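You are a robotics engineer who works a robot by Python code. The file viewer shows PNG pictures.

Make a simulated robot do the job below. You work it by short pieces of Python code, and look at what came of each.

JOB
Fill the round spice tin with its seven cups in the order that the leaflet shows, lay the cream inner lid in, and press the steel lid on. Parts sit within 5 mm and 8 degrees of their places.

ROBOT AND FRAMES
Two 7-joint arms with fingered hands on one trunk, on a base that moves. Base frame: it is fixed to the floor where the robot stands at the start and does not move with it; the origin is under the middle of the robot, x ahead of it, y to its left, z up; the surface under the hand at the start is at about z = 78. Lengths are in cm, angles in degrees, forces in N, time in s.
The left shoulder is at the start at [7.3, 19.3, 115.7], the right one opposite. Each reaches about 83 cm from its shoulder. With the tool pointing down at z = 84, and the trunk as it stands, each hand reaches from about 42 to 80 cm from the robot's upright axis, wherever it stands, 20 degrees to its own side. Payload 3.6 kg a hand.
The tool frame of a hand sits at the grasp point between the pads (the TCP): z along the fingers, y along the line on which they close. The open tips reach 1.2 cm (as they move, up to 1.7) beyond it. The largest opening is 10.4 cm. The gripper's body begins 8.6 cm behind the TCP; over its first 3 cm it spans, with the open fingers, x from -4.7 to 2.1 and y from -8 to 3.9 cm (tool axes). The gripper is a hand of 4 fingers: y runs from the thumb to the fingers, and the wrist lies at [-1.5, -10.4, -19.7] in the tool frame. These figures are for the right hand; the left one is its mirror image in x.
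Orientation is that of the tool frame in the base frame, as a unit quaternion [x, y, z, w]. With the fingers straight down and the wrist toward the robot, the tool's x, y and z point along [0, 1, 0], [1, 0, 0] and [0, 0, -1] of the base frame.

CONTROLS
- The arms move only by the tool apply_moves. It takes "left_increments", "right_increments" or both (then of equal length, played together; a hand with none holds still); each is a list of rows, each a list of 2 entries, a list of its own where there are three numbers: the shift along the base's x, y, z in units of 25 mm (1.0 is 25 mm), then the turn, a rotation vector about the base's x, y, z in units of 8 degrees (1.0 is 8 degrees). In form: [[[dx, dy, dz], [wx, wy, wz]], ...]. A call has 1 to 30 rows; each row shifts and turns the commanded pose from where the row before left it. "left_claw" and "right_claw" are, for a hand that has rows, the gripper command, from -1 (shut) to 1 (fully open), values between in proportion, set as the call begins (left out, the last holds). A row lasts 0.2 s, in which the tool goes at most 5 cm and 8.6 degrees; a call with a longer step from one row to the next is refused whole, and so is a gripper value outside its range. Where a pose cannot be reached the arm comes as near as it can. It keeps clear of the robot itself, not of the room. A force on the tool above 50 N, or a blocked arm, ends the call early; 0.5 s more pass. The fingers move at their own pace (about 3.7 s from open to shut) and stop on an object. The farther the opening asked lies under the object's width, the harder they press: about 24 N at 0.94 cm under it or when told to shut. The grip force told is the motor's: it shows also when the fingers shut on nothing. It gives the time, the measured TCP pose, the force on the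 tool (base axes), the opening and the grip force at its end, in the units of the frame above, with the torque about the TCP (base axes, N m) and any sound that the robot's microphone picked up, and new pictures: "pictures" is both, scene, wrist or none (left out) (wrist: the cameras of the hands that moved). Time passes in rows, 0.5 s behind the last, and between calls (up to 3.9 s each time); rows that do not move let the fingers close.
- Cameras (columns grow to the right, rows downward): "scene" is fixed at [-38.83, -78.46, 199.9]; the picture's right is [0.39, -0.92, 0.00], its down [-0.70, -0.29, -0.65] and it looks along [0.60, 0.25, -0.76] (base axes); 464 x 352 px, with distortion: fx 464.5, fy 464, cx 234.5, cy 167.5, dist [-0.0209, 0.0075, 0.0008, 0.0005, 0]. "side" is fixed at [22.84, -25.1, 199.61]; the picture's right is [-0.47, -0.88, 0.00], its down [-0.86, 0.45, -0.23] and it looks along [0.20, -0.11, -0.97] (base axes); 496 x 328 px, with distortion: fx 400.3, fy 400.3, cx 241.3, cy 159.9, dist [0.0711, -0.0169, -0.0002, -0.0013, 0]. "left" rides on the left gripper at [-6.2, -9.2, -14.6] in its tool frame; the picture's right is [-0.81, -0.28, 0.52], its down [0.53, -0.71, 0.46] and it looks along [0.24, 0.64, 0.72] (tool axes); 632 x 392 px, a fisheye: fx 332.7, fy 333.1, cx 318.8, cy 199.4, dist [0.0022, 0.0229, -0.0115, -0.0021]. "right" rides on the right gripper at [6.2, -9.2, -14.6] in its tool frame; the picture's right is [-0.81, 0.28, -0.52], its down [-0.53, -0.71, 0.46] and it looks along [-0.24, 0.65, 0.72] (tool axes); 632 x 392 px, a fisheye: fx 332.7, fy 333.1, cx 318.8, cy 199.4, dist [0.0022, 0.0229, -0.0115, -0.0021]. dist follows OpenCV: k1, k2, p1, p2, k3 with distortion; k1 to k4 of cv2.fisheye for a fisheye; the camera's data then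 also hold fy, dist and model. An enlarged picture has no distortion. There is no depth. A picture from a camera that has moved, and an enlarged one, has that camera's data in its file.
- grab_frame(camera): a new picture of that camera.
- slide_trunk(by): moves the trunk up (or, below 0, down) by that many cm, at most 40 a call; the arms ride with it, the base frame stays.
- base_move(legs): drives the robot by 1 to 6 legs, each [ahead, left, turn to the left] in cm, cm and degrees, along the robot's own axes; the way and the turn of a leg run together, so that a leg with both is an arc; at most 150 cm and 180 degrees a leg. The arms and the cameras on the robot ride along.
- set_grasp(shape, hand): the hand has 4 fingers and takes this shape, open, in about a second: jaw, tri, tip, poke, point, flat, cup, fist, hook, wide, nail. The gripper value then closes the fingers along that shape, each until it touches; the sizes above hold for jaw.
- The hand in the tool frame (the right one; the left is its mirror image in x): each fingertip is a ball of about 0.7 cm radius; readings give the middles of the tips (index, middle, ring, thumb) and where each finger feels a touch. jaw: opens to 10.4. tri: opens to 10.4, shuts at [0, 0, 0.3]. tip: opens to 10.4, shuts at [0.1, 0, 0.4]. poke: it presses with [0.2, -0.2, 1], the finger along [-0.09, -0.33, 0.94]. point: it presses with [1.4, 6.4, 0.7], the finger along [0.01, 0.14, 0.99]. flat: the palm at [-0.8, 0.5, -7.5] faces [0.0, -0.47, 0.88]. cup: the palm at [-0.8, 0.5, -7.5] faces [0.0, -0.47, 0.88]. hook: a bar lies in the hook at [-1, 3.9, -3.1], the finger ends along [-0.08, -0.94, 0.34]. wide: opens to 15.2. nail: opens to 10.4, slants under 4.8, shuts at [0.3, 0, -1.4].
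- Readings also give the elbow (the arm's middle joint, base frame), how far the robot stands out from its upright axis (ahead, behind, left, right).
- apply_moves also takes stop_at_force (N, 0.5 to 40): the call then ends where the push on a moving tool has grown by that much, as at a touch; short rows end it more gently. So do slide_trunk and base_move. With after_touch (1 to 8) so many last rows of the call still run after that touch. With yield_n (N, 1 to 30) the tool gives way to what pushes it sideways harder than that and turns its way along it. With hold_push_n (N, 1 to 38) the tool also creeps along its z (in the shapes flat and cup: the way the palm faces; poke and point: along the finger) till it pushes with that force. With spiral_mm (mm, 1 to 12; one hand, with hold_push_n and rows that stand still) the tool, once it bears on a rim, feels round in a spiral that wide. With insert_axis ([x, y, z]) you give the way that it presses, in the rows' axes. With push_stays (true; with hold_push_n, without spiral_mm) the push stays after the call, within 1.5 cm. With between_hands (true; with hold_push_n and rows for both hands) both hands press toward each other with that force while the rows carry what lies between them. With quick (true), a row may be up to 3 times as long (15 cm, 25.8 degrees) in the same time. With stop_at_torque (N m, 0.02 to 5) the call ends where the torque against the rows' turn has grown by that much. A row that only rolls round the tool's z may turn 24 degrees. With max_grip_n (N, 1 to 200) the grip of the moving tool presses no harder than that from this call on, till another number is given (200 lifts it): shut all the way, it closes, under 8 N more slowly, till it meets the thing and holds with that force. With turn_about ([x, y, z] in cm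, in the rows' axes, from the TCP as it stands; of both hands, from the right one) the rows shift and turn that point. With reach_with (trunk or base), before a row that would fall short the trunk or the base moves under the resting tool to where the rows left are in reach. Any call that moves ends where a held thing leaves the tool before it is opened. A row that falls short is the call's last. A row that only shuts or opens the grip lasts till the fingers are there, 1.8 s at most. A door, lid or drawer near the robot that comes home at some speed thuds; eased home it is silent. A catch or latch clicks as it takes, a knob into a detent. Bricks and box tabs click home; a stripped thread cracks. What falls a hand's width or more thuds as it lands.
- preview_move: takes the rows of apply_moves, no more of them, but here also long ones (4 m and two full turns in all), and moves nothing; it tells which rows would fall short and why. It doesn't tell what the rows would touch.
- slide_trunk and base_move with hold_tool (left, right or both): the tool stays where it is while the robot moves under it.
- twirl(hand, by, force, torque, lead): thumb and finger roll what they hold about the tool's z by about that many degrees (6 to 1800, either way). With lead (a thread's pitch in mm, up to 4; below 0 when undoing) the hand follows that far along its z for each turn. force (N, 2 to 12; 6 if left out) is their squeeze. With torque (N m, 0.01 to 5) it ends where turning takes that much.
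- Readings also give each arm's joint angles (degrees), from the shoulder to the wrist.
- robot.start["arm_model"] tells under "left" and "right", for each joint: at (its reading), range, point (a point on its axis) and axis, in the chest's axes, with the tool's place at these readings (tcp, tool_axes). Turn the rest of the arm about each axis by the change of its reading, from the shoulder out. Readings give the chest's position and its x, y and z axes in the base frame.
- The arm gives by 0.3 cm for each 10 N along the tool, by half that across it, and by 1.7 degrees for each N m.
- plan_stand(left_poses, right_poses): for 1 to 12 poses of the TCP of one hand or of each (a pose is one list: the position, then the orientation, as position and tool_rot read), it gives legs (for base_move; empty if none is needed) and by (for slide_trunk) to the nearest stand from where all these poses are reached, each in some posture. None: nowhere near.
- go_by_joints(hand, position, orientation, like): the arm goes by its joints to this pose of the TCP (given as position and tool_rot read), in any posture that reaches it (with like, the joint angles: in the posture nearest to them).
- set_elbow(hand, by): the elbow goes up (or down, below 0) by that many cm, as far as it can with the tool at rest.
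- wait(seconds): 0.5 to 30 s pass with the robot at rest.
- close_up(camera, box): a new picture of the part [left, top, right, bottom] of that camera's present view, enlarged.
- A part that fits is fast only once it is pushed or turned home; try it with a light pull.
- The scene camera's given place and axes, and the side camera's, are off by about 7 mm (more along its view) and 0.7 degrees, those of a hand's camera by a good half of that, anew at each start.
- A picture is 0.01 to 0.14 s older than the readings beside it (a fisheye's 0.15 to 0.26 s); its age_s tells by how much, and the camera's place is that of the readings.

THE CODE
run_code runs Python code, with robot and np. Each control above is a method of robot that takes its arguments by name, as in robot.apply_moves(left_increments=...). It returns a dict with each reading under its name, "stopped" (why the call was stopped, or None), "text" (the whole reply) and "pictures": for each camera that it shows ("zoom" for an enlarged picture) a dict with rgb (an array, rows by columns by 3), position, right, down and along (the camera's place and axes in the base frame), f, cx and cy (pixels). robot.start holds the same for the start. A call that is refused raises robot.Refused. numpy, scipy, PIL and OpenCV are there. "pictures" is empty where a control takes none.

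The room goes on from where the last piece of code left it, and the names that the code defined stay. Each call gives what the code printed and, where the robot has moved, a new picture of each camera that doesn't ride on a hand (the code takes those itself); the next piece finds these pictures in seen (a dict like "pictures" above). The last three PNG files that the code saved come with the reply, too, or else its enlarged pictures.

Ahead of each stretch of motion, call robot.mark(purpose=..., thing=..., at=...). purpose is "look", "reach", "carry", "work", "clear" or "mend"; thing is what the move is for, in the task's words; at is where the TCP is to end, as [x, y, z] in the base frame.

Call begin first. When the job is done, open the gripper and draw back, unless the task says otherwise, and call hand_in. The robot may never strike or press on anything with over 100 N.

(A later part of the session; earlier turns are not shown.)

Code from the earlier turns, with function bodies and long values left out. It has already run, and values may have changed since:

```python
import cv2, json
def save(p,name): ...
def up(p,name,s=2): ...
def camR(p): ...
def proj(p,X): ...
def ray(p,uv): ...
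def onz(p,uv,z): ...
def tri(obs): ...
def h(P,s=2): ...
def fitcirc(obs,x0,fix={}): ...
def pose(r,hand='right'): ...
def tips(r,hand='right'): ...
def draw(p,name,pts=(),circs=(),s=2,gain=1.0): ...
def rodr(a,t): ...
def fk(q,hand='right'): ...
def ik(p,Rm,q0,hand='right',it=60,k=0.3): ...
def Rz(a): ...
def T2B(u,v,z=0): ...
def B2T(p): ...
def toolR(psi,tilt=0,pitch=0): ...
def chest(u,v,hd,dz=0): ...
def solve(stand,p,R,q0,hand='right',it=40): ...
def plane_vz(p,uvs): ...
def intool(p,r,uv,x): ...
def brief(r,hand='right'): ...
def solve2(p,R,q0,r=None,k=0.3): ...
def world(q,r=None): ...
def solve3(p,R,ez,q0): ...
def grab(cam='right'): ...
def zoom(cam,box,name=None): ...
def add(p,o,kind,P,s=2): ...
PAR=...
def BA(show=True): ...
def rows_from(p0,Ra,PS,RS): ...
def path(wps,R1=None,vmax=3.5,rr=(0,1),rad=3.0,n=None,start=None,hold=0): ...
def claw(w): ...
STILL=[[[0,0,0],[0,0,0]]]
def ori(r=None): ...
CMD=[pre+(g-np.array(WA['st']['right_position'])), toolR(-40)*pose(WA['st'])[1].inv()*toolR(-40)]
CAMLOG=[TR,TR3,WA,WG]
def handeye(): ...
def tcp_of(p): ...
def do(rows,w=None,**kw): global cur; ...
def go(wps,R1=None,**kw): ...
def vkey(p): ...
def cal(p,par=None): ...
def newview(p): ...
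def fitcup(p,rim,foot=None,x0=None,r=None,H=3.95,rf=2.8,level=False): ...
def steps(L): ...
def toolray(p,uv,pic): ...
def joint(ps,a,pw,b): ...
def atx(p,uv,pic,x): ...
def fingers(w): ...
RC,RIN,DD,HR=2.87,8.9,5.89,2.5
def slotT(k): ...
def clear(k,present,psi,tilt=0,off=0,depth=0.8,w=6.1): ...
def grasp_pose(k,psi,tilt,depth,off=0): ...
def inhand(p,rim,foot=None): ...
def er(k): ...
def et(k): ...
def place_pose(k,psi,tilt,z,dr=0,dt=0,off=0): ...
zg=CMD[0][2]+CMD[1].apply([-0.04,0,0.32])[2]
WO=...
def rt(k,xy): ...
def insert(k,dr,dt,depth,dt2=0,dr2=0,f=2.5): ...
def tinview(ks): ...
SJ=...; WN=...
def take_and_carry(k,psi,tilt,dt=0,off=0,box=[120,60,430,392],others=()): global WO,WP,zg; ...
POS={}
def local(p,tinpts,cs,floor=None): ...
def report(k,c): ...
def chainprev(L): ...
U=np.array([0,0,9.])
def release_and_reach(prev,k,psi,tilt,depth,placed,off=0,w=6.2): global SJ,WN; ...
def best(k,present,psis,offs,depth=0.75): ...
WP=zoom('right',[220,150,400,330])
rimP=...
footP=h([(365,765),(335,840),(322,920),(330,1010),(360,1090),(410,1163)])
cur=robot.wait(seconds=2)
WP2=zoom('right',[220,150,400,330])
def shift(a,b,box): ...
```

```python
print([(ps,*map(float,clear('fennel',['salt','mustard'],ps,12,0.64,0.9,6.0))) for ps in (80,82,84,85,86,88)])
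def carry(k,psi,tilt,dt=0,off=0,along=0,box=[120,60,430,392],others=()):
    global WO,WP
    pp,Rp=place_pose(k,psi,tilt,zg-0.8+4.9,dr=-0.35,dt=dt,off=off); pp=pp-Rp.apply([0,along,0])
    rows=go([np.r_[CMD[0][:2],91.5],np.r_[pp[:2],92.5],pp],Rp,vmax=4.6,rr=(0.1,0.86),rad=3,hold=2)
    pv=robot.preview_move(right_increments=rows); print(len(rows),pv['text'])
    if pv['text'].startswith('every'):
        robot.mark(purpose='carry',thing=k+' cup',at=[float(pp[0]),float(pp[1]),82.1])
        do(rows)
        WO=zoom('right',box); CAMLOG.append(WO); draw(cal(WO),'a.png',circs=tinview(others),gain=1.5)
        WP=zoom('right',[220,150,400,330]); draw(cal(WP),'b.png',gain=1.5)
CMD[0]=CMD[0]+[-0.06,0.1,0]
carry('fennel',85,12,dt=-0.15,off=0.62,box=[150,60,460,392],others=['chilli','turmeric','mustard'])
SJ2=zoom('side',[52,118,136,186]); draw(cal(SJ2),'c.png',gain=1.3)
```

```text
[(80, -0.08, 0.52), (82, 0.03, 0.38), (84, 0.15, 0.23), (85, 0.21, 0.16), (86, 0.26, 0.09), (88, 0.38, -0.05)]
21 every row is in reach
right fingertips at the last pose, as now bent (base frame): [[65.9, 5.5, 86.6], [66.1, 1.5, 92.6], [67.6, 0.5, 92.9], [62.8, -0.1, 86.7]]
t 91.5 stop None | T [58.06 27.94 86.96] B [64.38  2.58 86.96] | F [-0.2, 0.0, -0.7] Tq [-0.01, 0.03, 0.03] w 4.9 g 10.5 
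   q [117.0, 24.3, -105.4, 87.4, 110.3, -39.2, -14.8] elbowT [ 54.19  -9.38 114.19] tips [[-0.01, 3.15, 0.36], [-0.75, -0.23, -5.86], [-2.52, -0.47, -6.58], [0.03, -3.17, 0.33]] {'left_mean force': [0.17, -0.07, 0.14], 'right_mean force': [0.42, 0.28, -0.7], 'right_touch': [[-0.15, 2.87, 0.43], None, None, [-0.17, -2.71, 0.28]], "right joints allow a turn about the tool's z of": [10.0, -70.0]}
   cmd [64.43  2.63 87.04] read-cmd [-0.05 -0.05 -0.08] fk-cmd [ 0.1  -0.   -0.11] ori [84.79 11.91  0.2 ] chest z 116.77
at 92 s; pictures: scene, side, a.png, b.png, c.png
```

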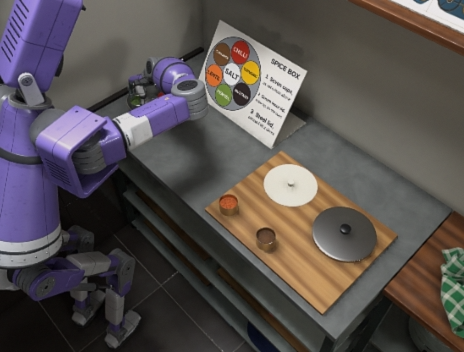

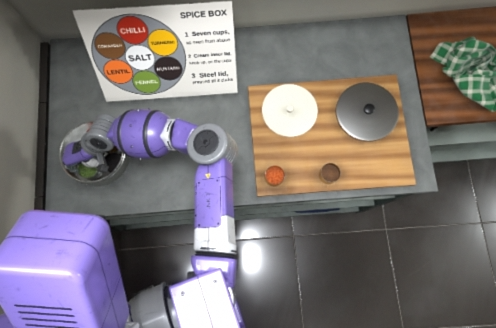

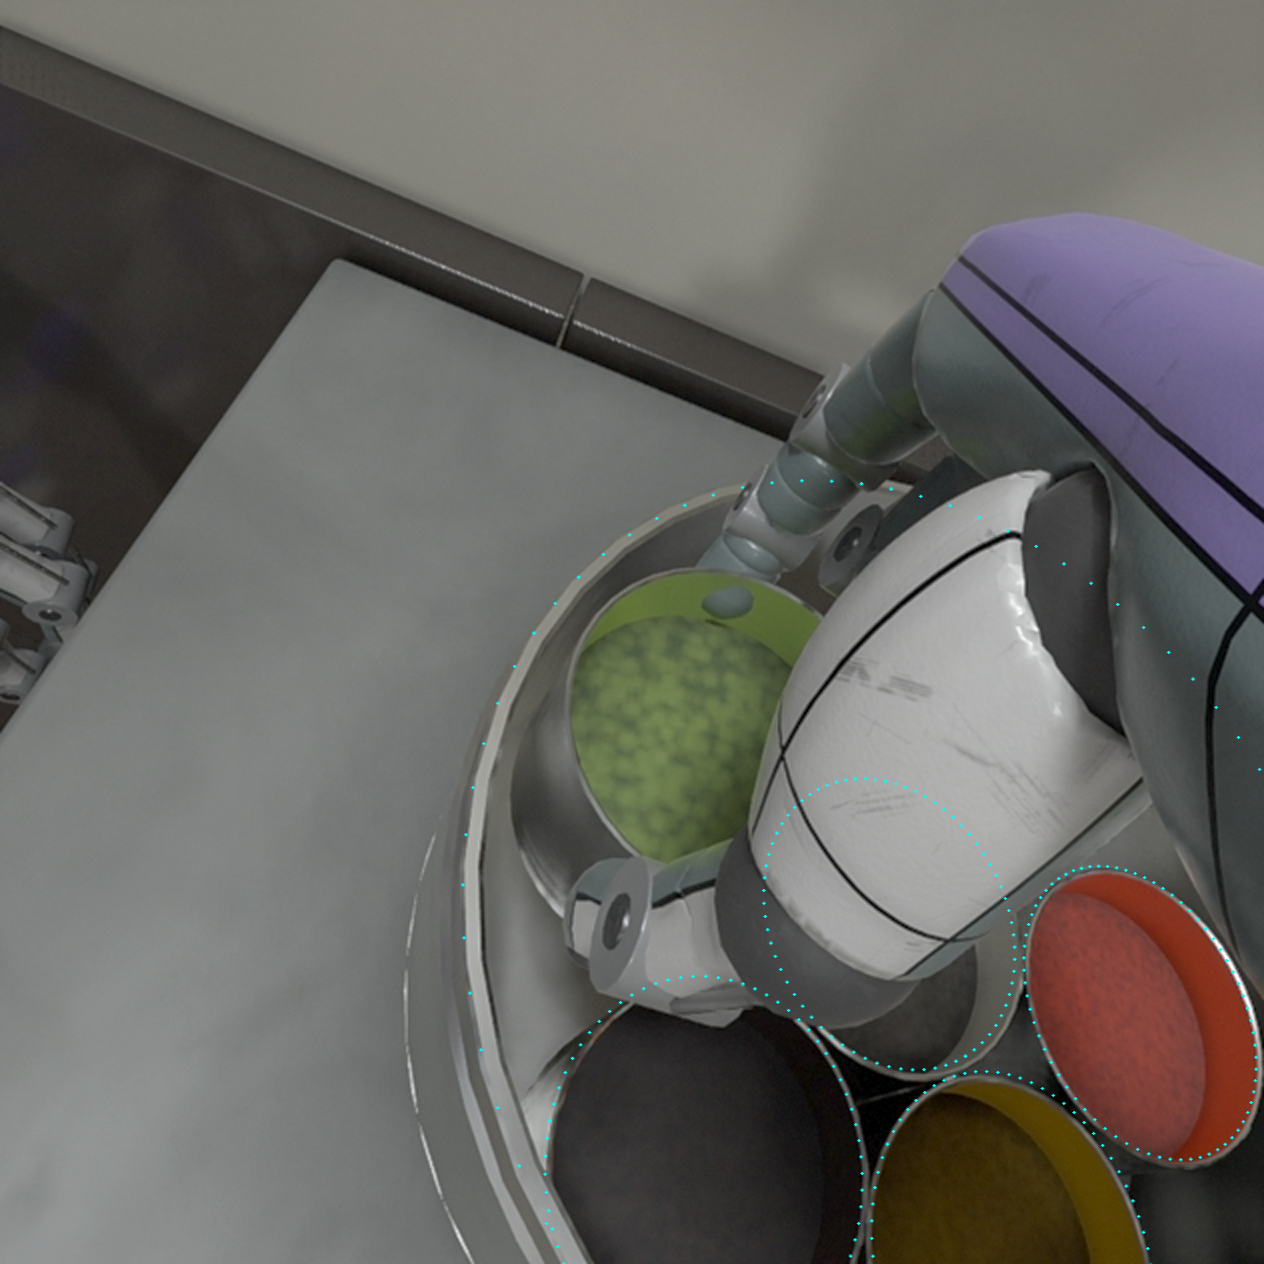

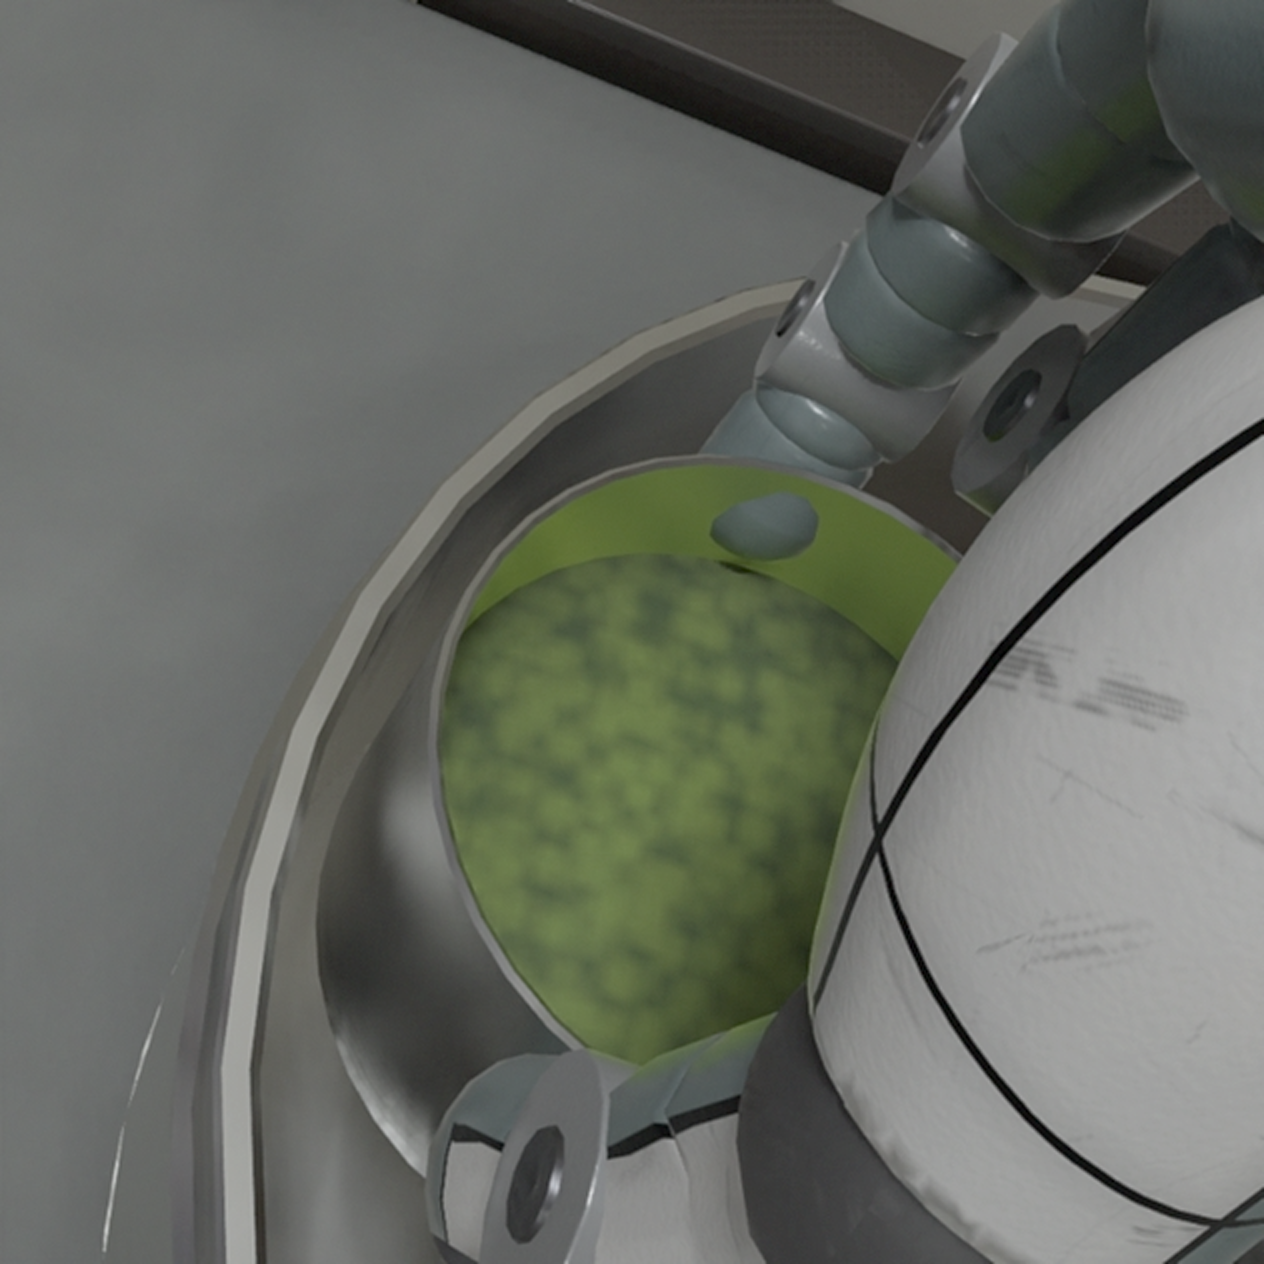

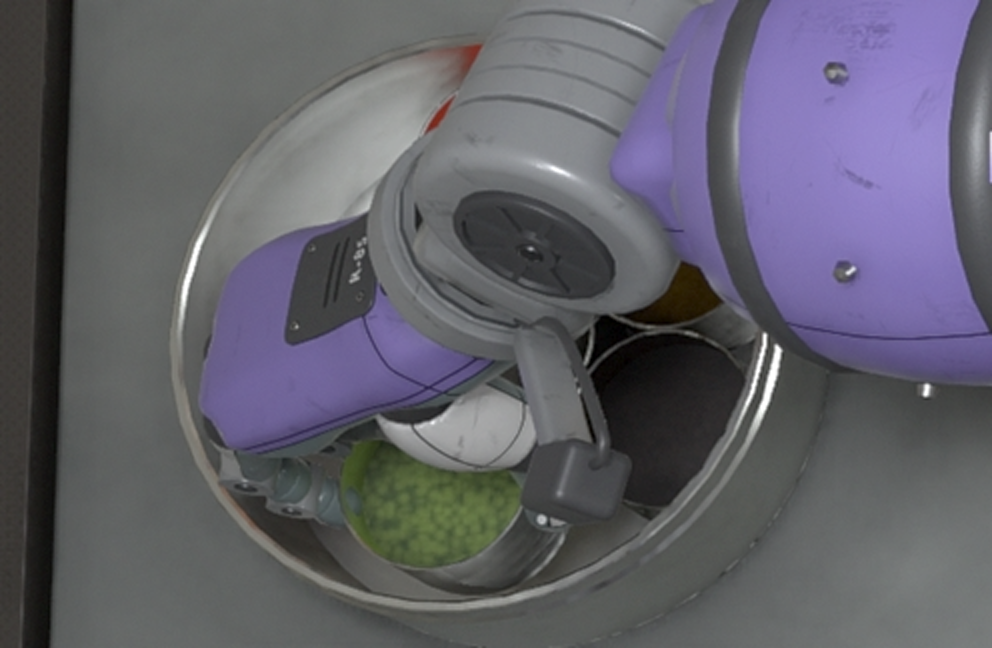

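```python
local(WO,h([(730,492),(680,508),(625,543),(570,590),(527,650),(496,715),(477,800),(471,880),(475,970),(490,1070),(520,1160),(560,1240),(895,487)]),
 {'salt':h([(840,1049),(880,1072),(920,1079),(965,1066),(1000,1033),(1020,985),(1020,935)]),
  'chilli':h([(1105,869),(1060,885),(1033,925),(1028,980),(1045,1050),(1085,1112),(1135,1152),(1185,1165),(1235,1142),(1259,1085),(1250,1005),(1210,928),(1160,885)]),
  'turmeric':h([(985,1077),(925,1094),(886,1140),(871,1210),(1045,1093),(1095,1140),(1135,1220)]),
  'mustard':h([(620,1012),(580,1056),(555,1115),(552,1180),(805,1030),(843,1085),(863,1150),(863,1220)])})
rimP=h([(712,460),(638,469),(563,499),(499,552),(457,626),(437,718),(441,820),(474,920),(537,1010),(572,1045),(800,474),(880,507),(945,552)])
footP=h([(362,765),(332,840),(318,920),(327,1010),(358,1090),(408,1162)])
c,ex,ey=inhand(WP,rimP,footP); report('fennel',c)
q,e=fitcirc([(cal(SJ2),h([(352,440),(340,480),(348,522),(378,555),(425,568),(475,555),(510,526),(522,505)]))],[*c[0],2.84],{'r':2.84,'z':c[0][2]+0.04}); print('side cam',rt('fennel',q),e)
```

```text
view [-0.08 -0.04  0.07  0.12  0.09 -0.  ] rms 0.85
salt [69.91 -0.17] [-0.04 -0.13]
chilli [75.24 -2.5 ] [ 5.83 -0.08]
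turmeric [70.37 -5.91] [ 5.88 -0.2 ]
mustard [65.11 -3.59] [6.   0.03]
rim [64.98  2.31 87.44] foot [64.87  2.4  83.49] rms 0.013 | from pinch: across -0.55 along 0.03 up 0.83 | lean across -1.9 along -0.4
rim r,t [ 5.5  -0.12] foot r,t [ 5.63 -0.16] salt [-0.01  0.13]
radial range 5.74 6.03
gaps at slot {'salt': 0.15, 'mustard': 0.22}
side cam [ 5.45 -0.17] 0.018
at 92 s; pictures: none, as the robot has not moved
```

```python
insert('fennel',0.36,0.05,4.85,dt2=0.1)
WQ=zoom('right',[150,60,460,392]); CAMLOG.append(WQ); draw(cal(WQ),'a.png',circs=tinview(['chilli','turmeric','mustard','fennel']),gain=1.5)
SJ2=zoom('side',[52,118,136,186]); draw(cal(SJ2),'c.png',gain=1.4)
```

```text
t 95.6 stop stopped in row 18 (right hand): the force on the tool changed by as much as was asked; the commanded pose now lies on the row's line, as far along as the tool got | T [57.68 27.81 82.01] B [63.98  2.62 82.01] | F [0.2, -0.1, 1.4] Tq [0.02, -0.01, -0.01] w 4.93 g 10.1 
   q [111.8, 23.0, -107.3, 84.6, 108.6, -35.3, -17.5] elbowT [ 53.97  -8.74 111.2 ] tips [[-0.01, 3.15, 0.36], [-0.75, -0.23, -5.86], [-2.52, -0.47, -6.58], [0.03, -3.17, 0.33]] {'right_touch': [[-0.06, 2.84, 0.47], None, None, [-0.15, -2.71, 0.4]], "right joints allow a turn about the tool's z of": [10.0, -70.0], 'stopped in row 18 (right hand)': "the force on the tool changed by as much as was asked; the commanded pose now lies on the row's line, as far along as the tool got"}
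   cmd [64.04  2.64 81.74] read-cmd [-0.06 -0.02  0.27] fk-cmd [0.03 0.04 0.22] ori [84.79 11.91  0.2 ] chest z 116.79
went down 5.03358012299185
at 96 s; pictures: scene, side, a.png, c.png
```

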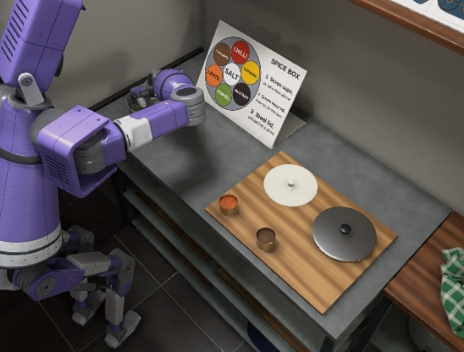

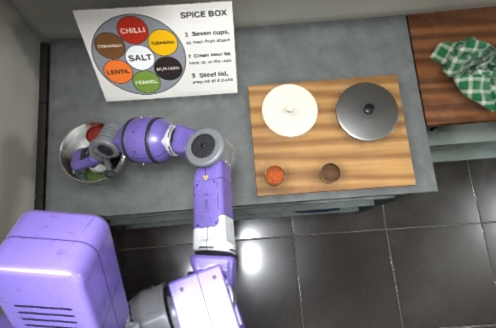

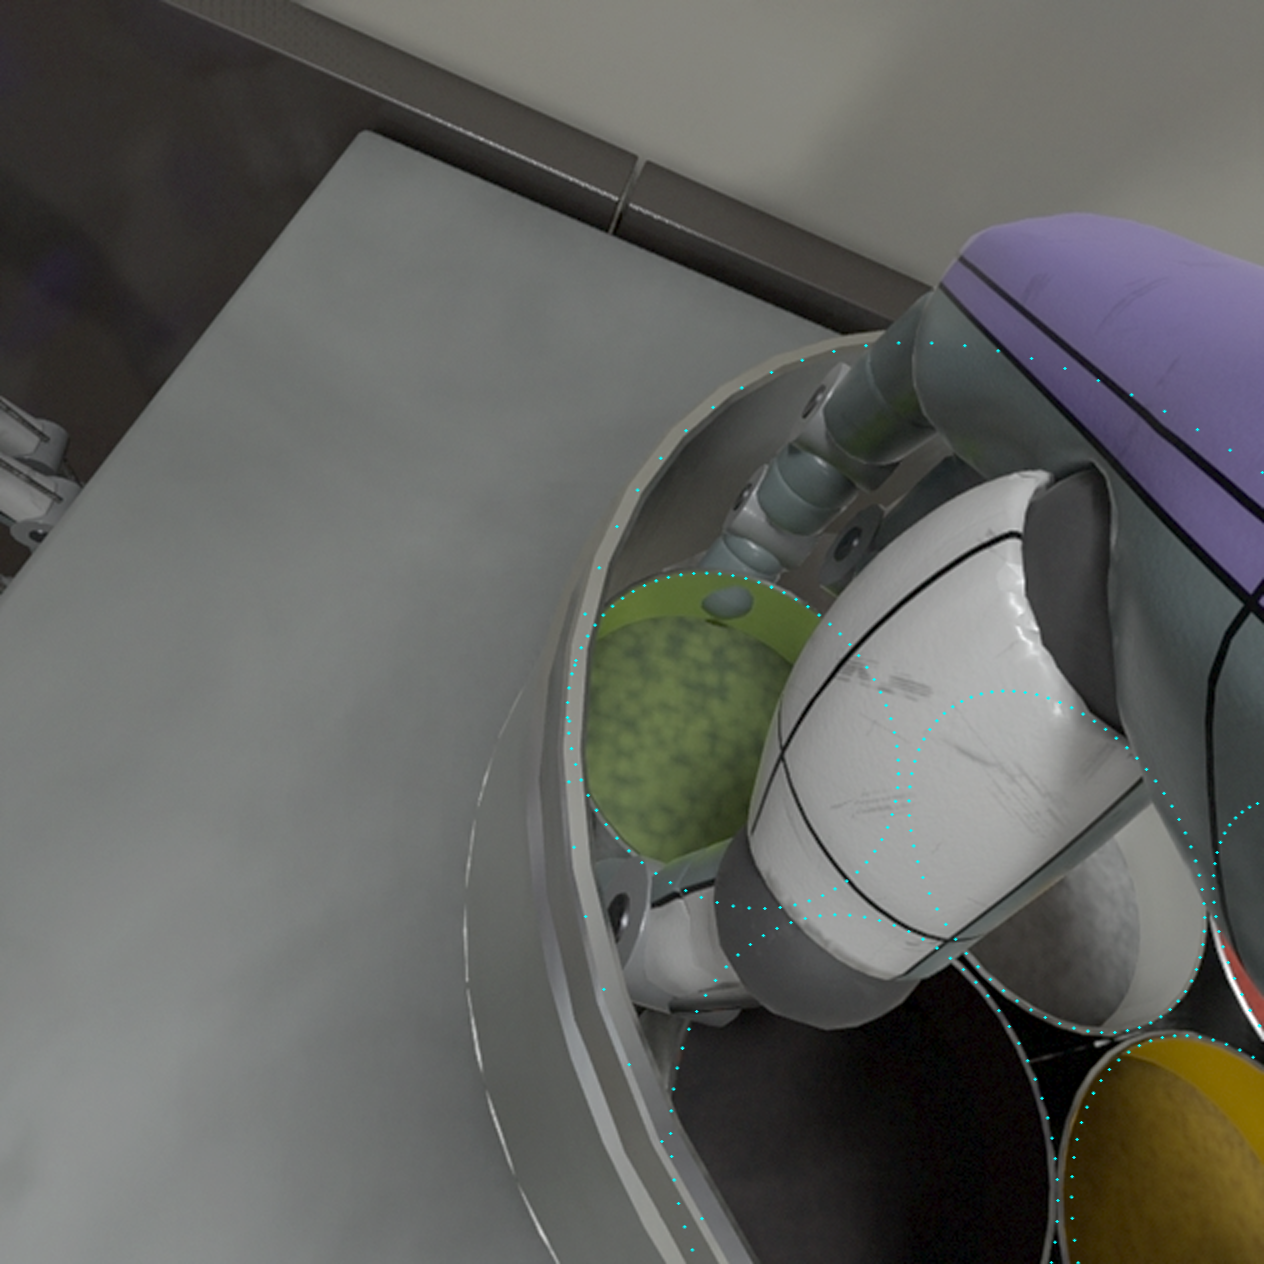

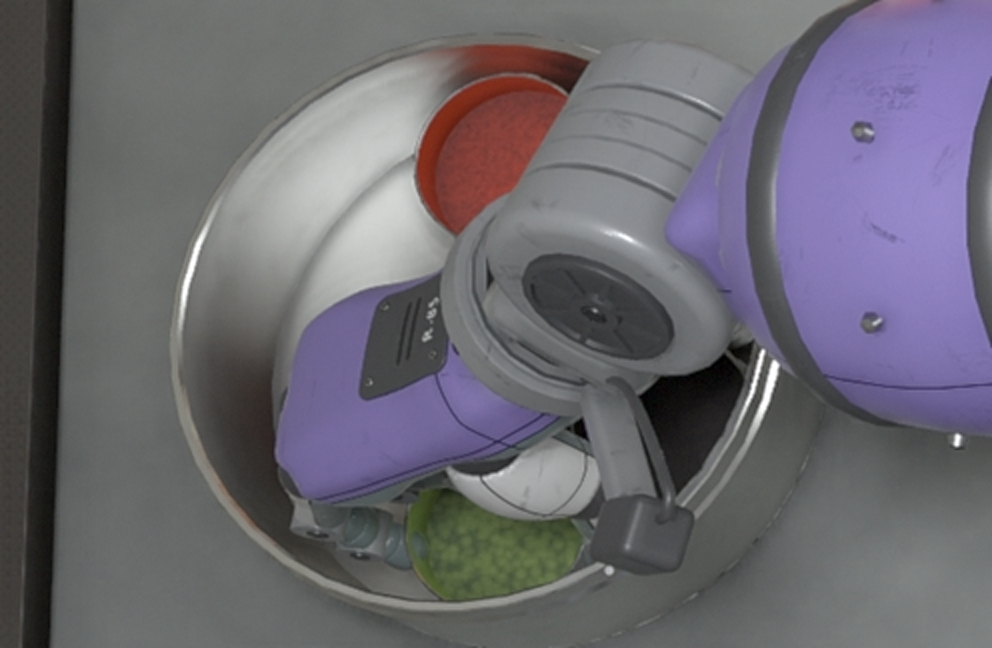

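```python
g,Rg=grasp_pose('coriander',-25,12,0.9); pp,Rp=place_pose('coriander',-16,12,81.8)
chainprev([(CMD[0]+U,CMD[1]),(g+U,Rg),(g,Rg),(g+U,Rg),(pp+U+[0,0,1],Rp),(pp,Rp)])
CMD[0]=CMD[0]+[-0.03,0.03,-0.03]
release_and_reach('fennel','coriander',-25,12,0.9,['chilli','turmeric','mustard','fennel'],off=0.05,w=5.9)
```

```text
every row is in reach
right fingertips at the last pose, as now bent (base frame): [[77.2, 1.4, 81.7], [73.3, 1.9, 87.7], [72.0, 0.7, 88.0], [72.2, 5.4, 81.8]]
22 every row is in reach
right fingertips at the last pose, as now bent (base frame): [[33.8, -61.4, 86.6], [29.9, -60.2, 92.6], [28.5, -61.3, 92.9], [29.5, -56.6, 86.7]]
t 96.9 stop None | T [57.74 27.89 82.  ] B [64.07  2.66 82.  ] | F [0.2, 0.6, 0.3] Tq [0.03, 0.0, 0.0] w 5.94 g 0.1 
   q [111.9, 23.1, -107.4, 84.9, 108.5, -35.2, -17.3] elbowT [ 54.15  -8.7  111.43] tips [[0.06, 3.72, 0.44], [-0.83, -0.27, -5.18], [-2.49, -0.63, -6.05], [-0.03, -3.81, 0.32]] {'left_mean force': [0.18, 0.12, 0.0], 'right_mean force': [0.14, 0.18, 0.29], "right joints allow a turn about the tool's z of": [10.0, -70.0]}
   cmd [64.01  2.67 81.97] read-cmd [ 0.06 -0.01  0.03] fk-cmd [-0.04  0.01  0.01] ori [84.79 11.91  0.2 ] chest z 116.79
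t 101.6 stop None | T [ 52.35 -41.72  87.12] B [ 31.48 -59.08  87.12] | F [-0.3, -0.3, -1.0] Tq [0.02, -0.03, 0.01] w 5.95 g 0.2 
   q [136.3, 131.6, -111.9, 106.2, 74.8, -46.7, 22.3] elbowT [ 12.65 -35.85 109.19] tips [[0.06, 3.72, 0.44], [-0.91, -0.24, -4.65], [-2.54, -0.63, -5.63], [-0.03, -3.81, 0.32]] {"right joints allow a turn about the tool's z of": [170.0, -100.0]}
   cmd [ 31.54 -58.98  86.94] read-cmd [-0.06 -0.1   0.18] fk-cmd [-0.12 -0.12  0.12] ori [-25.1   11.94   0.39] chest z 116.88
t 102.5 stop None | T [ 52.44 -41.63  82.9 ] B [ 31.6  -59.03  82.9 ] | F [0.6, -0.7, 0.2] Tq [0.03, -0.04, -0.03] w 7.32 g 0.1 
   q [139.0, 131.1, -120.0, 103.7, 71.6, -41.0, 22.6] elbowT [ 13.17 -35.69 107.95] tips [[-0.04, 4.41, 0.46], [-0.91, -0.24, -4.65], [-2.54, -0.63, -5.63], [0.02, -4.51, 0.34]] {"right joints allow a turn about the tool's z of": [180.0, -90.0]}
   cmd [ 31.54 -58.98  82.94] read-cmd [ 0.06 -0.05 -0.04] fk-cmd [-0.06  0.04 -0.17] ori [-25.1   11.94   0.39] chest z 116.69
at 103 s; pictures: scene, side, a.png, b.png
```

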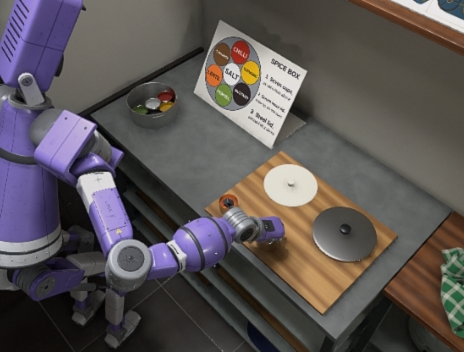

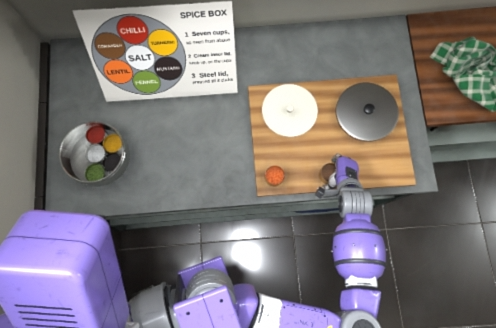

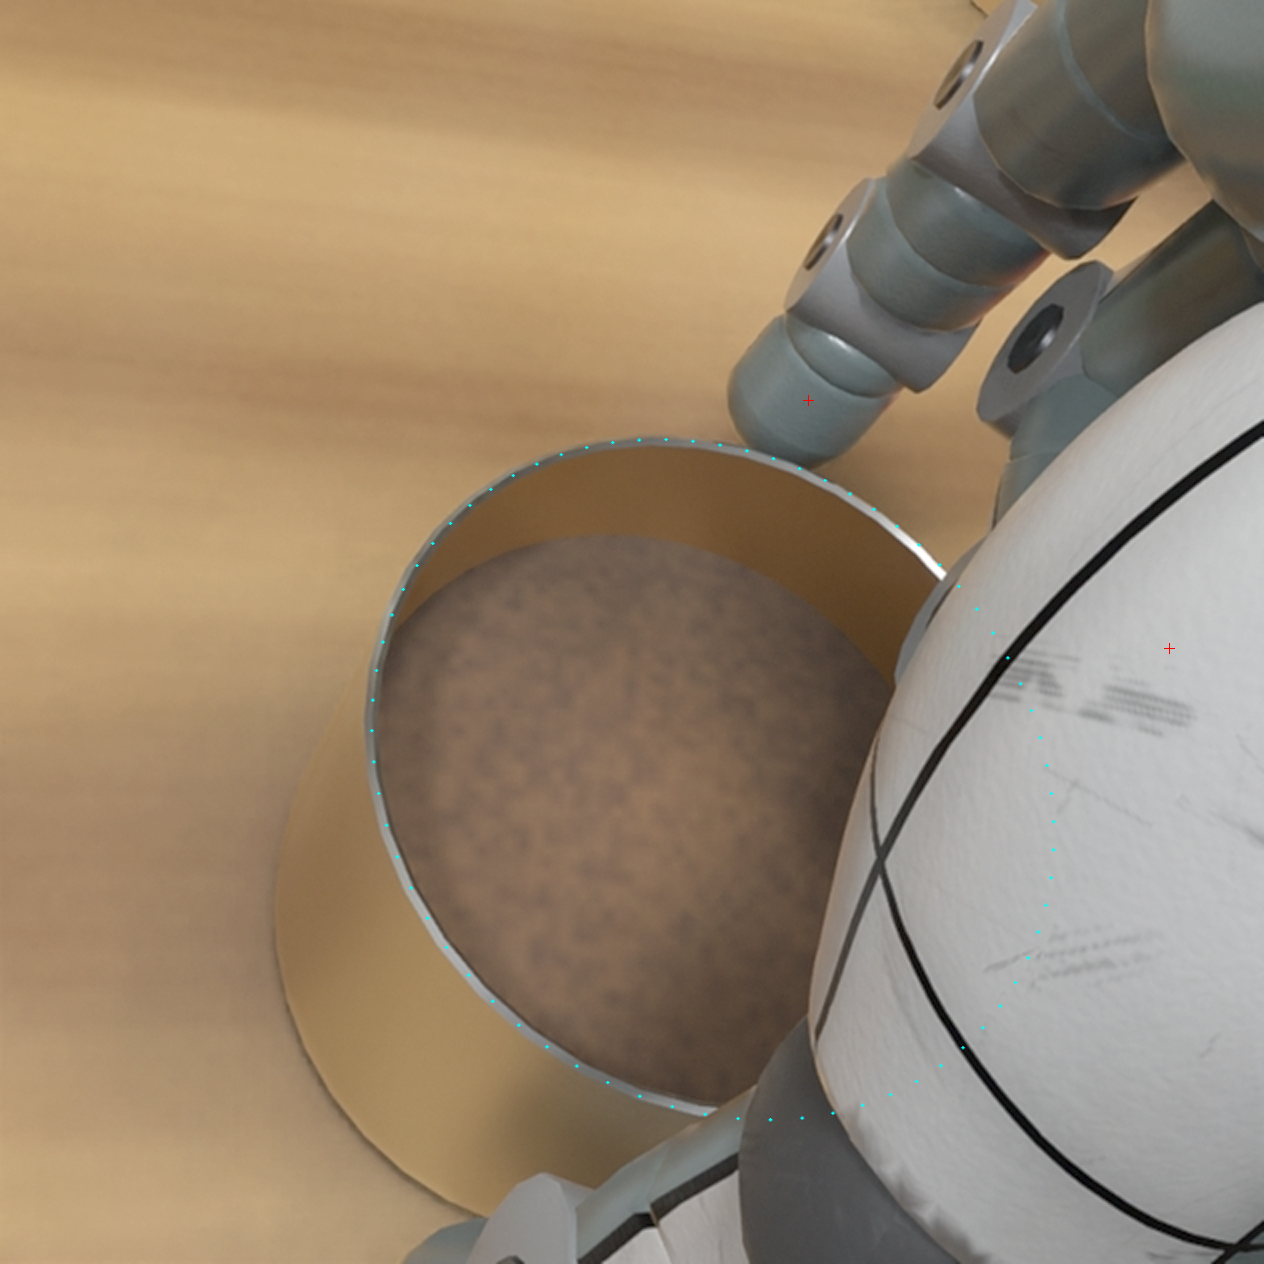

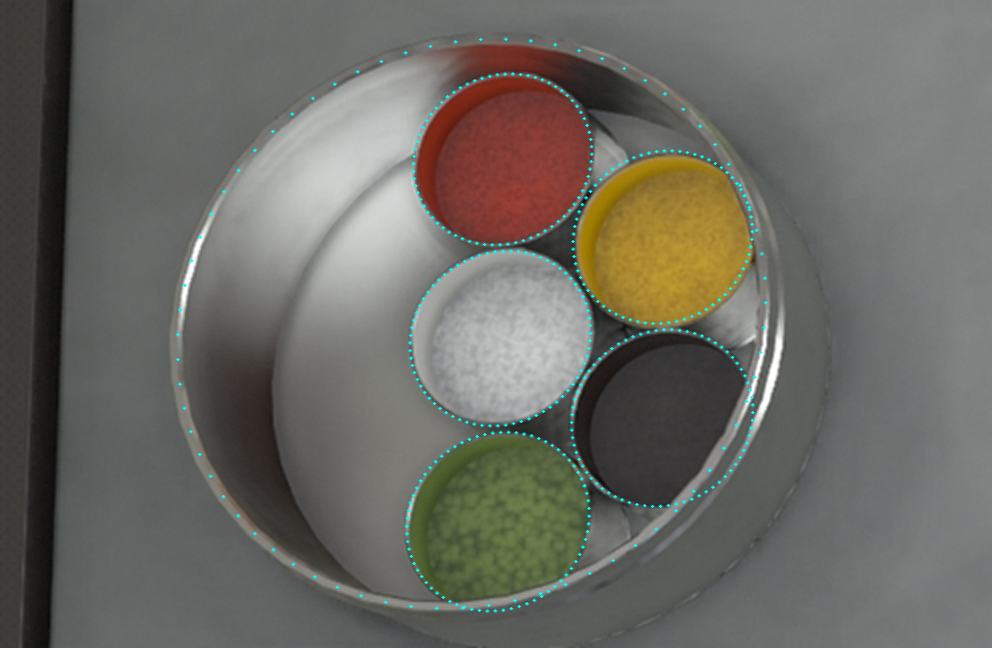

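```python
rimN=h([(655,441),(570,452),(490,487),(425,548),(385,625),(370,715),(385,825),(432,925),(505,1012),(595,1077),(690,1110),(760,455),(850,496),(930,559)])
footN=h([(310,755),(285,830),(275,910),(288,1000),(325,1085),(385,1160),(460,1208)])
inhand(WN,rimN); c,ex,ey=inhand(WN,rimN,footN)
if abs(ex)<0.25:
    r=do(STILL*2,w=4.5,max_grip_n=10); zg=CMD[0][2]+CMD[1].apply([-0.04,0,0.32])[2]; ft=np.array(r['right_fingertips'])
    if r['right_gripper_force']>6: carry('coriander',-16,12,dt=0.15,off=-1.4*ex,along=(ft[0,1]+ft[3,1])/2,box=[200,100,490,392],others=['chilli','turmeric','mustard','fennel'])
```

```text
rim [ 31.55 -59.01  83.45] foot [ 31.55 -59.01  79.5 ] rms 0.007 | from pinch: across -0.14 along 0.06 up 0.84 | lean across -0.0 along 0.0
rim [ 31.56 -59.02  83.42] foot [ 31.6  -59.01  79.47] rms 0.02 | from pinch: across -0.14 along 0.08 up 0.81 | lean across -0.6 along -0.3
t 104.0 stop None | T [ 52.4  -41.65  82.91] B [ 31.55 -59.03  82.91] | F [0.2, -1.1, 0.0] Tq [0.02, 0.03, 0.03] w 5.04 g 9.8 
   q [139.0, 131.2, -119.9, 103.7, 71.6, -41.1, 22.7] elbowT [ 13.07 -35.48 108.12] tips [[-0.01, 3.14, 0.39], [-0.75, -0.33, -5.5], [-2.5, -0.54, -6.31], [0.01, -3.41, 0.26]] {'left_mean force': [0.07, -0.07, -0.04], 'right_mean force': [0.27, 0.18, 0.09], 'right_touch': [[-0.06, 2.77, 0.4], None, None, [0.01, -2.89, 0.24]], "right joints allow a turn about the tool's z of": [180.0, -90.0]}
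   cmd [ 31.54 -58.98  82.94] read-cmd [ 0.01 -0.05 -0.03] fk-cmd [-0.13  0.02 -0.13] ori [-25.1   11.94   0.39] chest z 116.69
25 every row is in reach
right fingertips at the last pose, as now bent (base frame): [[77.1, 1.3, 86.7], [73.1, 2.0, 92.3], [71.7, 0.8, 92.7], [72.0, 5.5, 86.8]]
t 109.2 stop None | T [67.36 32.68 87.02] B [74.8   3.24 87.02] | F [-0.1, 1.1, -1.1] Tq [0.0, 0.01, 0.02] w 5.02 g 10.2 
   q [119.2, 1.5, -109.4, 77.4, 54.7, -75.7, 121.9] elbowT [ 52.71   2.98 115.4 ] tips [[-0.01, 3.14, 0.39], [-0.8, -0.16, -5.88], [-2.48, -0.4, -6.54], [0.01, -3.41, 0.26]] {'left_mean force': [0.0, -0.39, 0.18], 'right_mean force': [0.05, -0.36, -1.17], 'right_touch': [[-0.02, 2.79, 0.41], None, None, [-0.06, -2.79, 0.3]], "right joints allow a turn about the tool's z of": [50.0, -90.0]}
   cmd [74.56  3.37 87.04] read-cmd [ 0.24 -0.13 -0.02] fk-cmd [ 0.06 -0.2   0.05] ori [-15.97  12.17   0.21] chest z 116.9
at 109 s; pictures: scene, side, a.png, b.png
```

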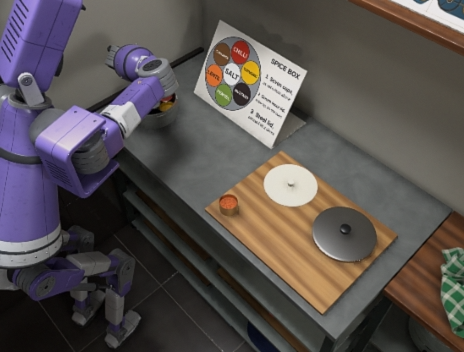

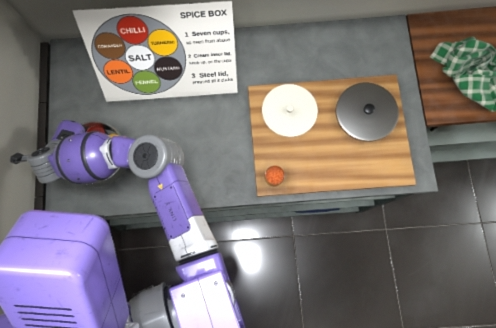

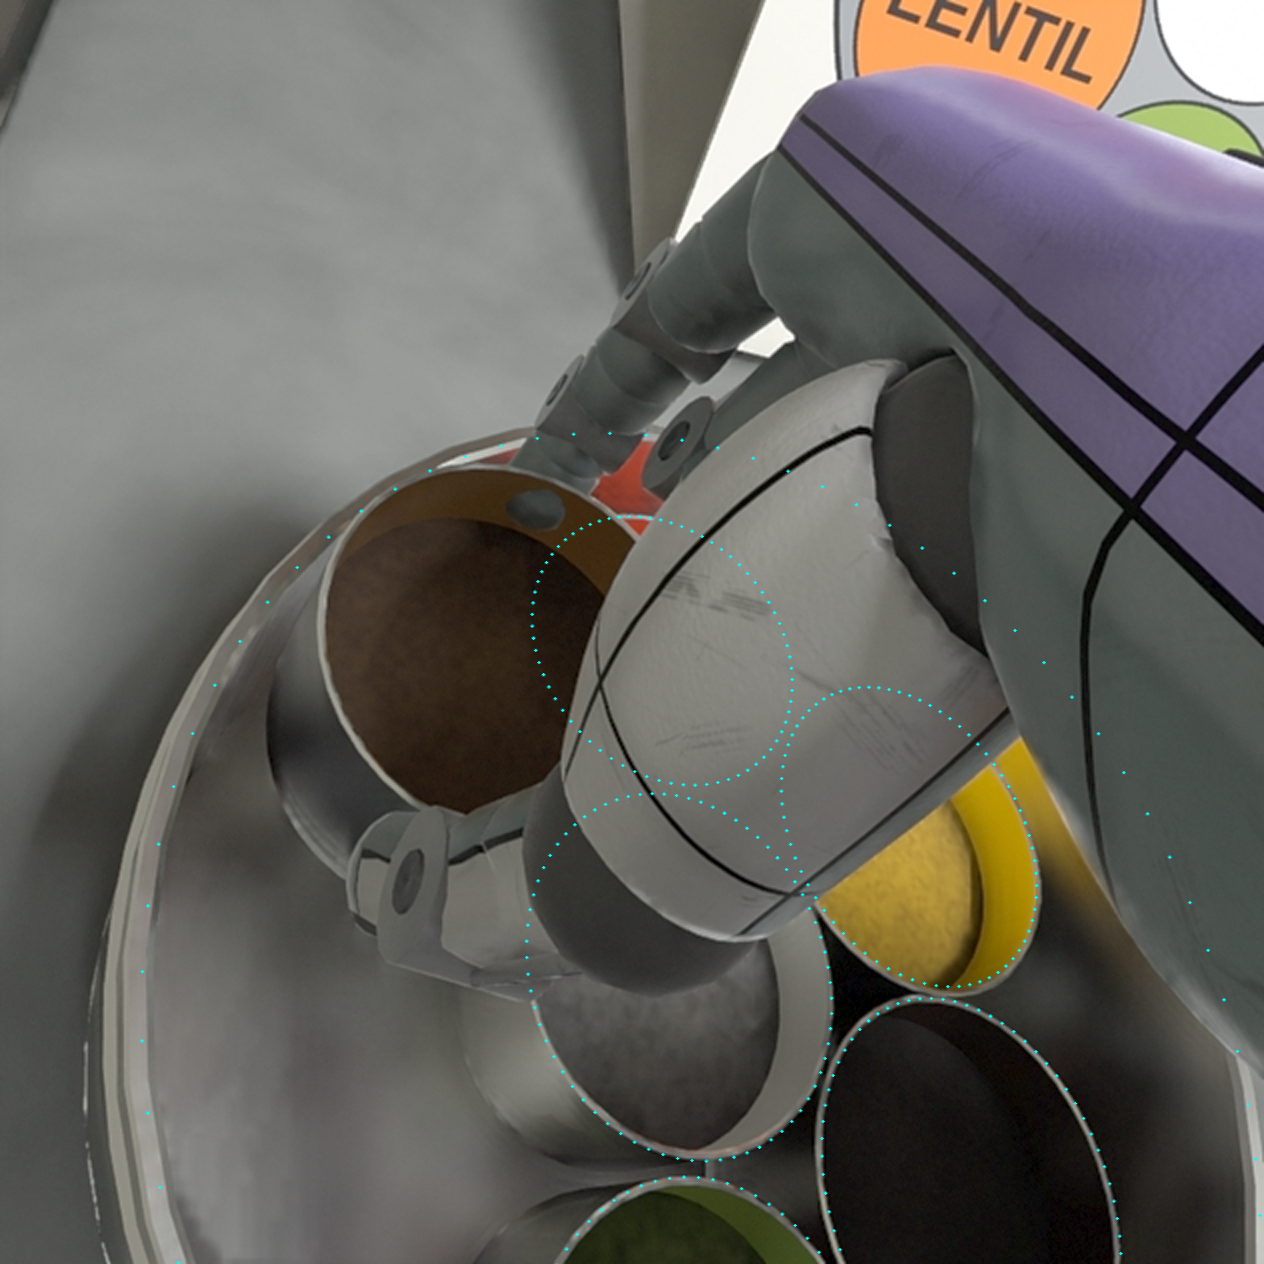

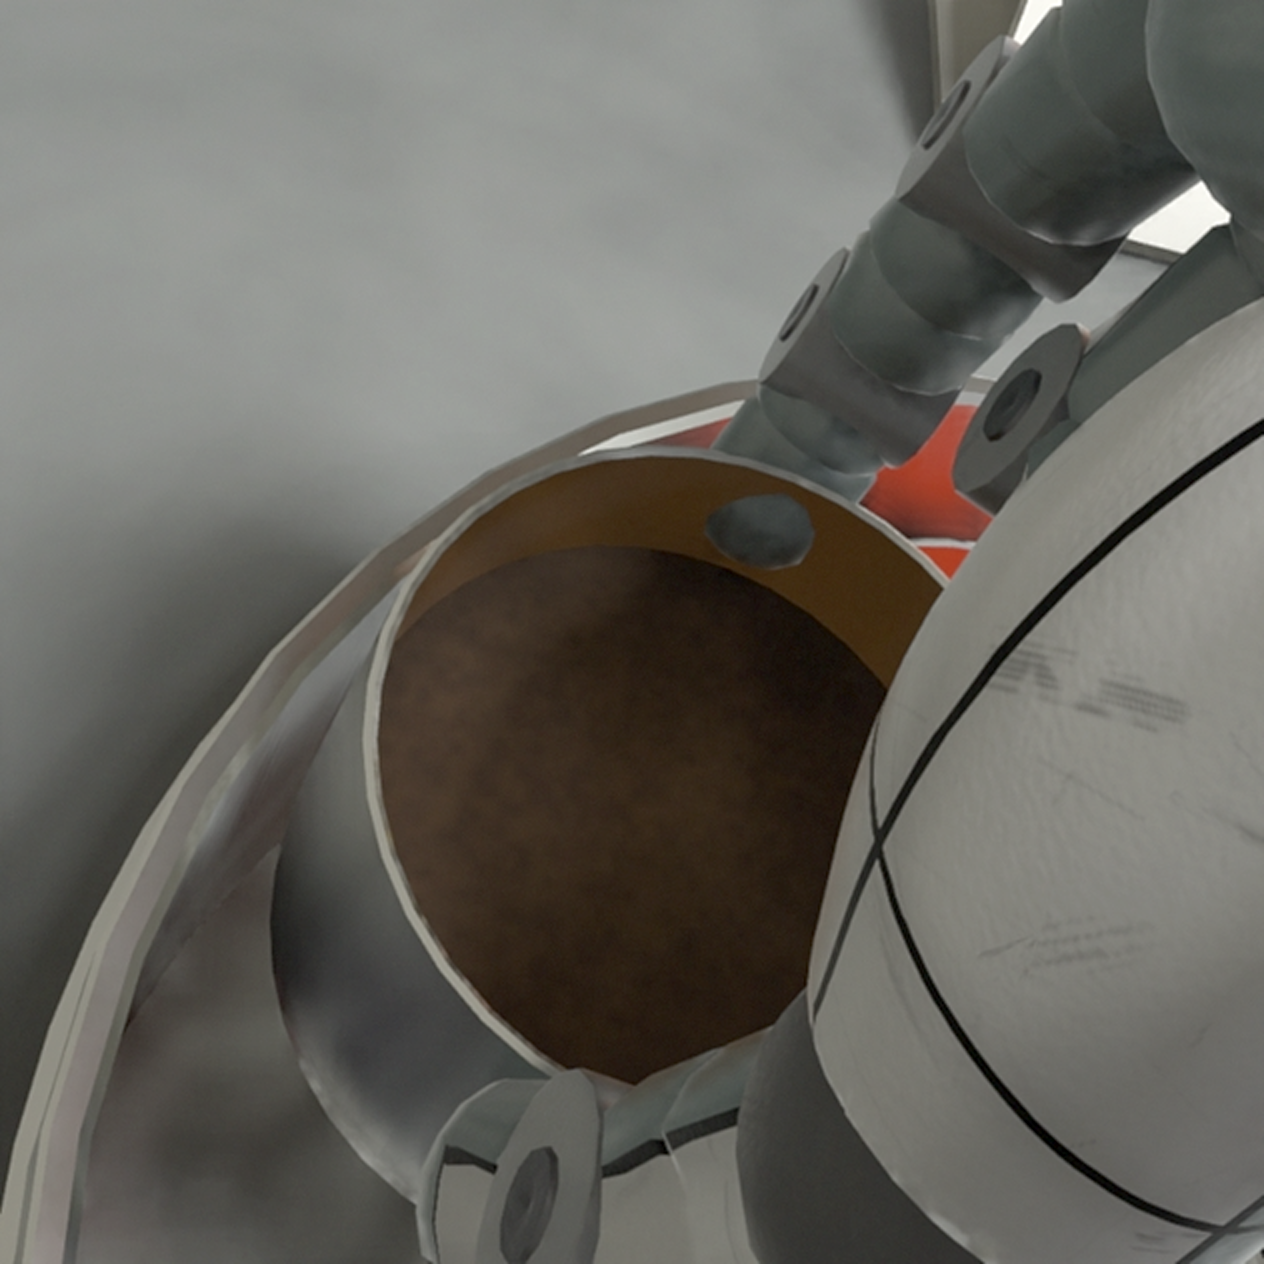

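```python
KN={}
for n,P in {'salt':[(508,248),(440,276),(412,342),(432,401),(492,423),(562,395),(593,326),(570,270)],'chilli':[(512,73),(445,100),(415,162),(436,222),(495,244),(562,218),(594,155),(572,96)],'turmeric':[(670,155),(605,182),(577,245),(600,305),(660,328),(722,303),(748,265),(715,166)],'mustard':[(668,329),(603,356),(573,425),(597,484),(645,506),(725,350)],'fennel':[(505,433),(437,461),(409,528),(432,587),(566,457),(590,515),(575,566)]}.items():
    q,e=fitcirc([(cal(SJ),h(P))],[*(PAR['tin']+(DD*er(n) if n!='salt' else 0)),82.74,2.84],{'z':82.74,'r':2.84}); KN[n]=q[:2]; print(n,q[:2],e)
local(WO,h([(520,438),(460,455),(390,489),(330,530),(275,587),(230,650),(190,720),(160,805),(143,900),(138,1000),(143,1100),(157,1190),(172,1255),(1245,1080),(1254,1160),(1256,1240)]),
 {'salt':h([(537,1012),(565,1075),(610,1125),(660,1151),(710,1158),(765,1141),(808,1098),(829,1030),(828,970),(815,922)]),
  'turmeric':h([(1000,775),(1028,835),(1039,895),(1028,950),(995,985),(950,994),(895,980),(845,942),(822,912)]),
  'mustard':h([(925,997),(875,1011),(838,1055),(819,1130),(824,1210),(985,1014),(1040,1062),(1088,1140),(1114,1225)]),
  'fennel':h([(570,1248),(610,1205),(650,1185),(690,1180),(745,1192),(800,1236)])})
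rimP=h([(645,452),(565,464),(485,501),(423,565),(385,645),(371,735),(386,840),(432,938),(500,1022),(550,1064),(750,463),(845,503),(925,564)])
footP=h([(310,760),(282,835),(271,920),(284,1010),(320,1095),(380,1170)])
c,ex,ey=inhand(WP,rimP,footP); report('coriander',c)
d=np.mean([KN[n]-POS[n] for n in ('salt','turmeric','mustard','fennel')],0); print('to side frame',d,rt('coriander',c[0][:2]+d),rt('coriander',c[1][:2]+d),'salt',rt('coriander',KN['salt']))
```

```text
salt [70.   -0.14] 0.043
chilli [75.31 -2.51] 0.027
turmeric [70.38 -5.92] 0.025
mustard [65.15 -3.53] 0.017
fennel [64.52  2.32] 0.022
view [ 0.03  0.04  0.02  0.   -0.03  0.02] rms 0.52
salt [69.94 -0.08] [-0.01 -0.04]
turmeric [70.38 -5.9 ] [ 5.87 -0.18]
mustard [65.18 -3.45] [ 5.87 -0.04]
fennel [64.5   2.35] [5.95 0.04]
rim [74.59  3.12 87.49] foot [74.69  3.17 83.54] rms 0.018 | from pinch: across -0.24 along -0.03 up 0.77 | lean across -1.4 along -0.6
rim r,t [ 5.61 -0.16] foot r,t [ 5.72 -0.18] salt [-0.04 -0.03]
radial range 5.71 6.03
gaps at slot {'salt': 0.16, 'chilli': 0.17}
to side frame [ 0.01 -0.04] [ 5.6 -0.2] [ 5.71 -0.22] salt [-0.02 -0.11]
at 109 s; pictures: none, as the robot has not moved
```

```python
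insert('coriander',0.25,0.22,4.9,dt2=-0.15)
WQ=zoom('right',[200,100,490,392]); CAMLOG.append(WQ); draw(cal(WQ),'a.png',circs=tinview(['chilli','turmeric','mustard','fennel','coriander']),gain=1.5)
```

```text
t 113.5 stop stopped in row 19 (right hand): the force on the tool changed by as much as was asked; the commanded pose now lies on the row's line, as far along as the tool got | T [67.21 32.83 82.27] B [74.72  3.44 82.27] | F [0.2, 0.2, 0.8] Tq [0.02, 0.01, 0.01] w 5.02 g 9.9 
   q [113.1, -0.2, -111.1, 72.8, 49.9, -72.7, 123.1] elbowT [ 52.6    3.66 111.74] tips [[-0.01, 3.14, 0.39], [-0.8, -0.16, -5.88], [-2.48, -0.4, -6.54], [0.01, -3.41, 0.26]] {'right_touch': [[0.07, 2.79, 0.45], None, None, [-0.02, -2.74, 0.34]], "right joints allow a turn about the tool's z of": [50.0, -140.0], 'stopped in row 19 (right hand)': "the force on the tool changed by as much as was asked; the commanded pose now lies on the row's line, as far along as the tool got"}
   cmd [74.72  3.58 81.69] read-cmd [-0.   -0.14  0.58] fk-cmd [-0.09 -0.24  0.39] ori [-15.97  12.17   0.21] chest z 116.9
went down 4.841631033398826
at 114 s; pictures: scene, side, a.png
```

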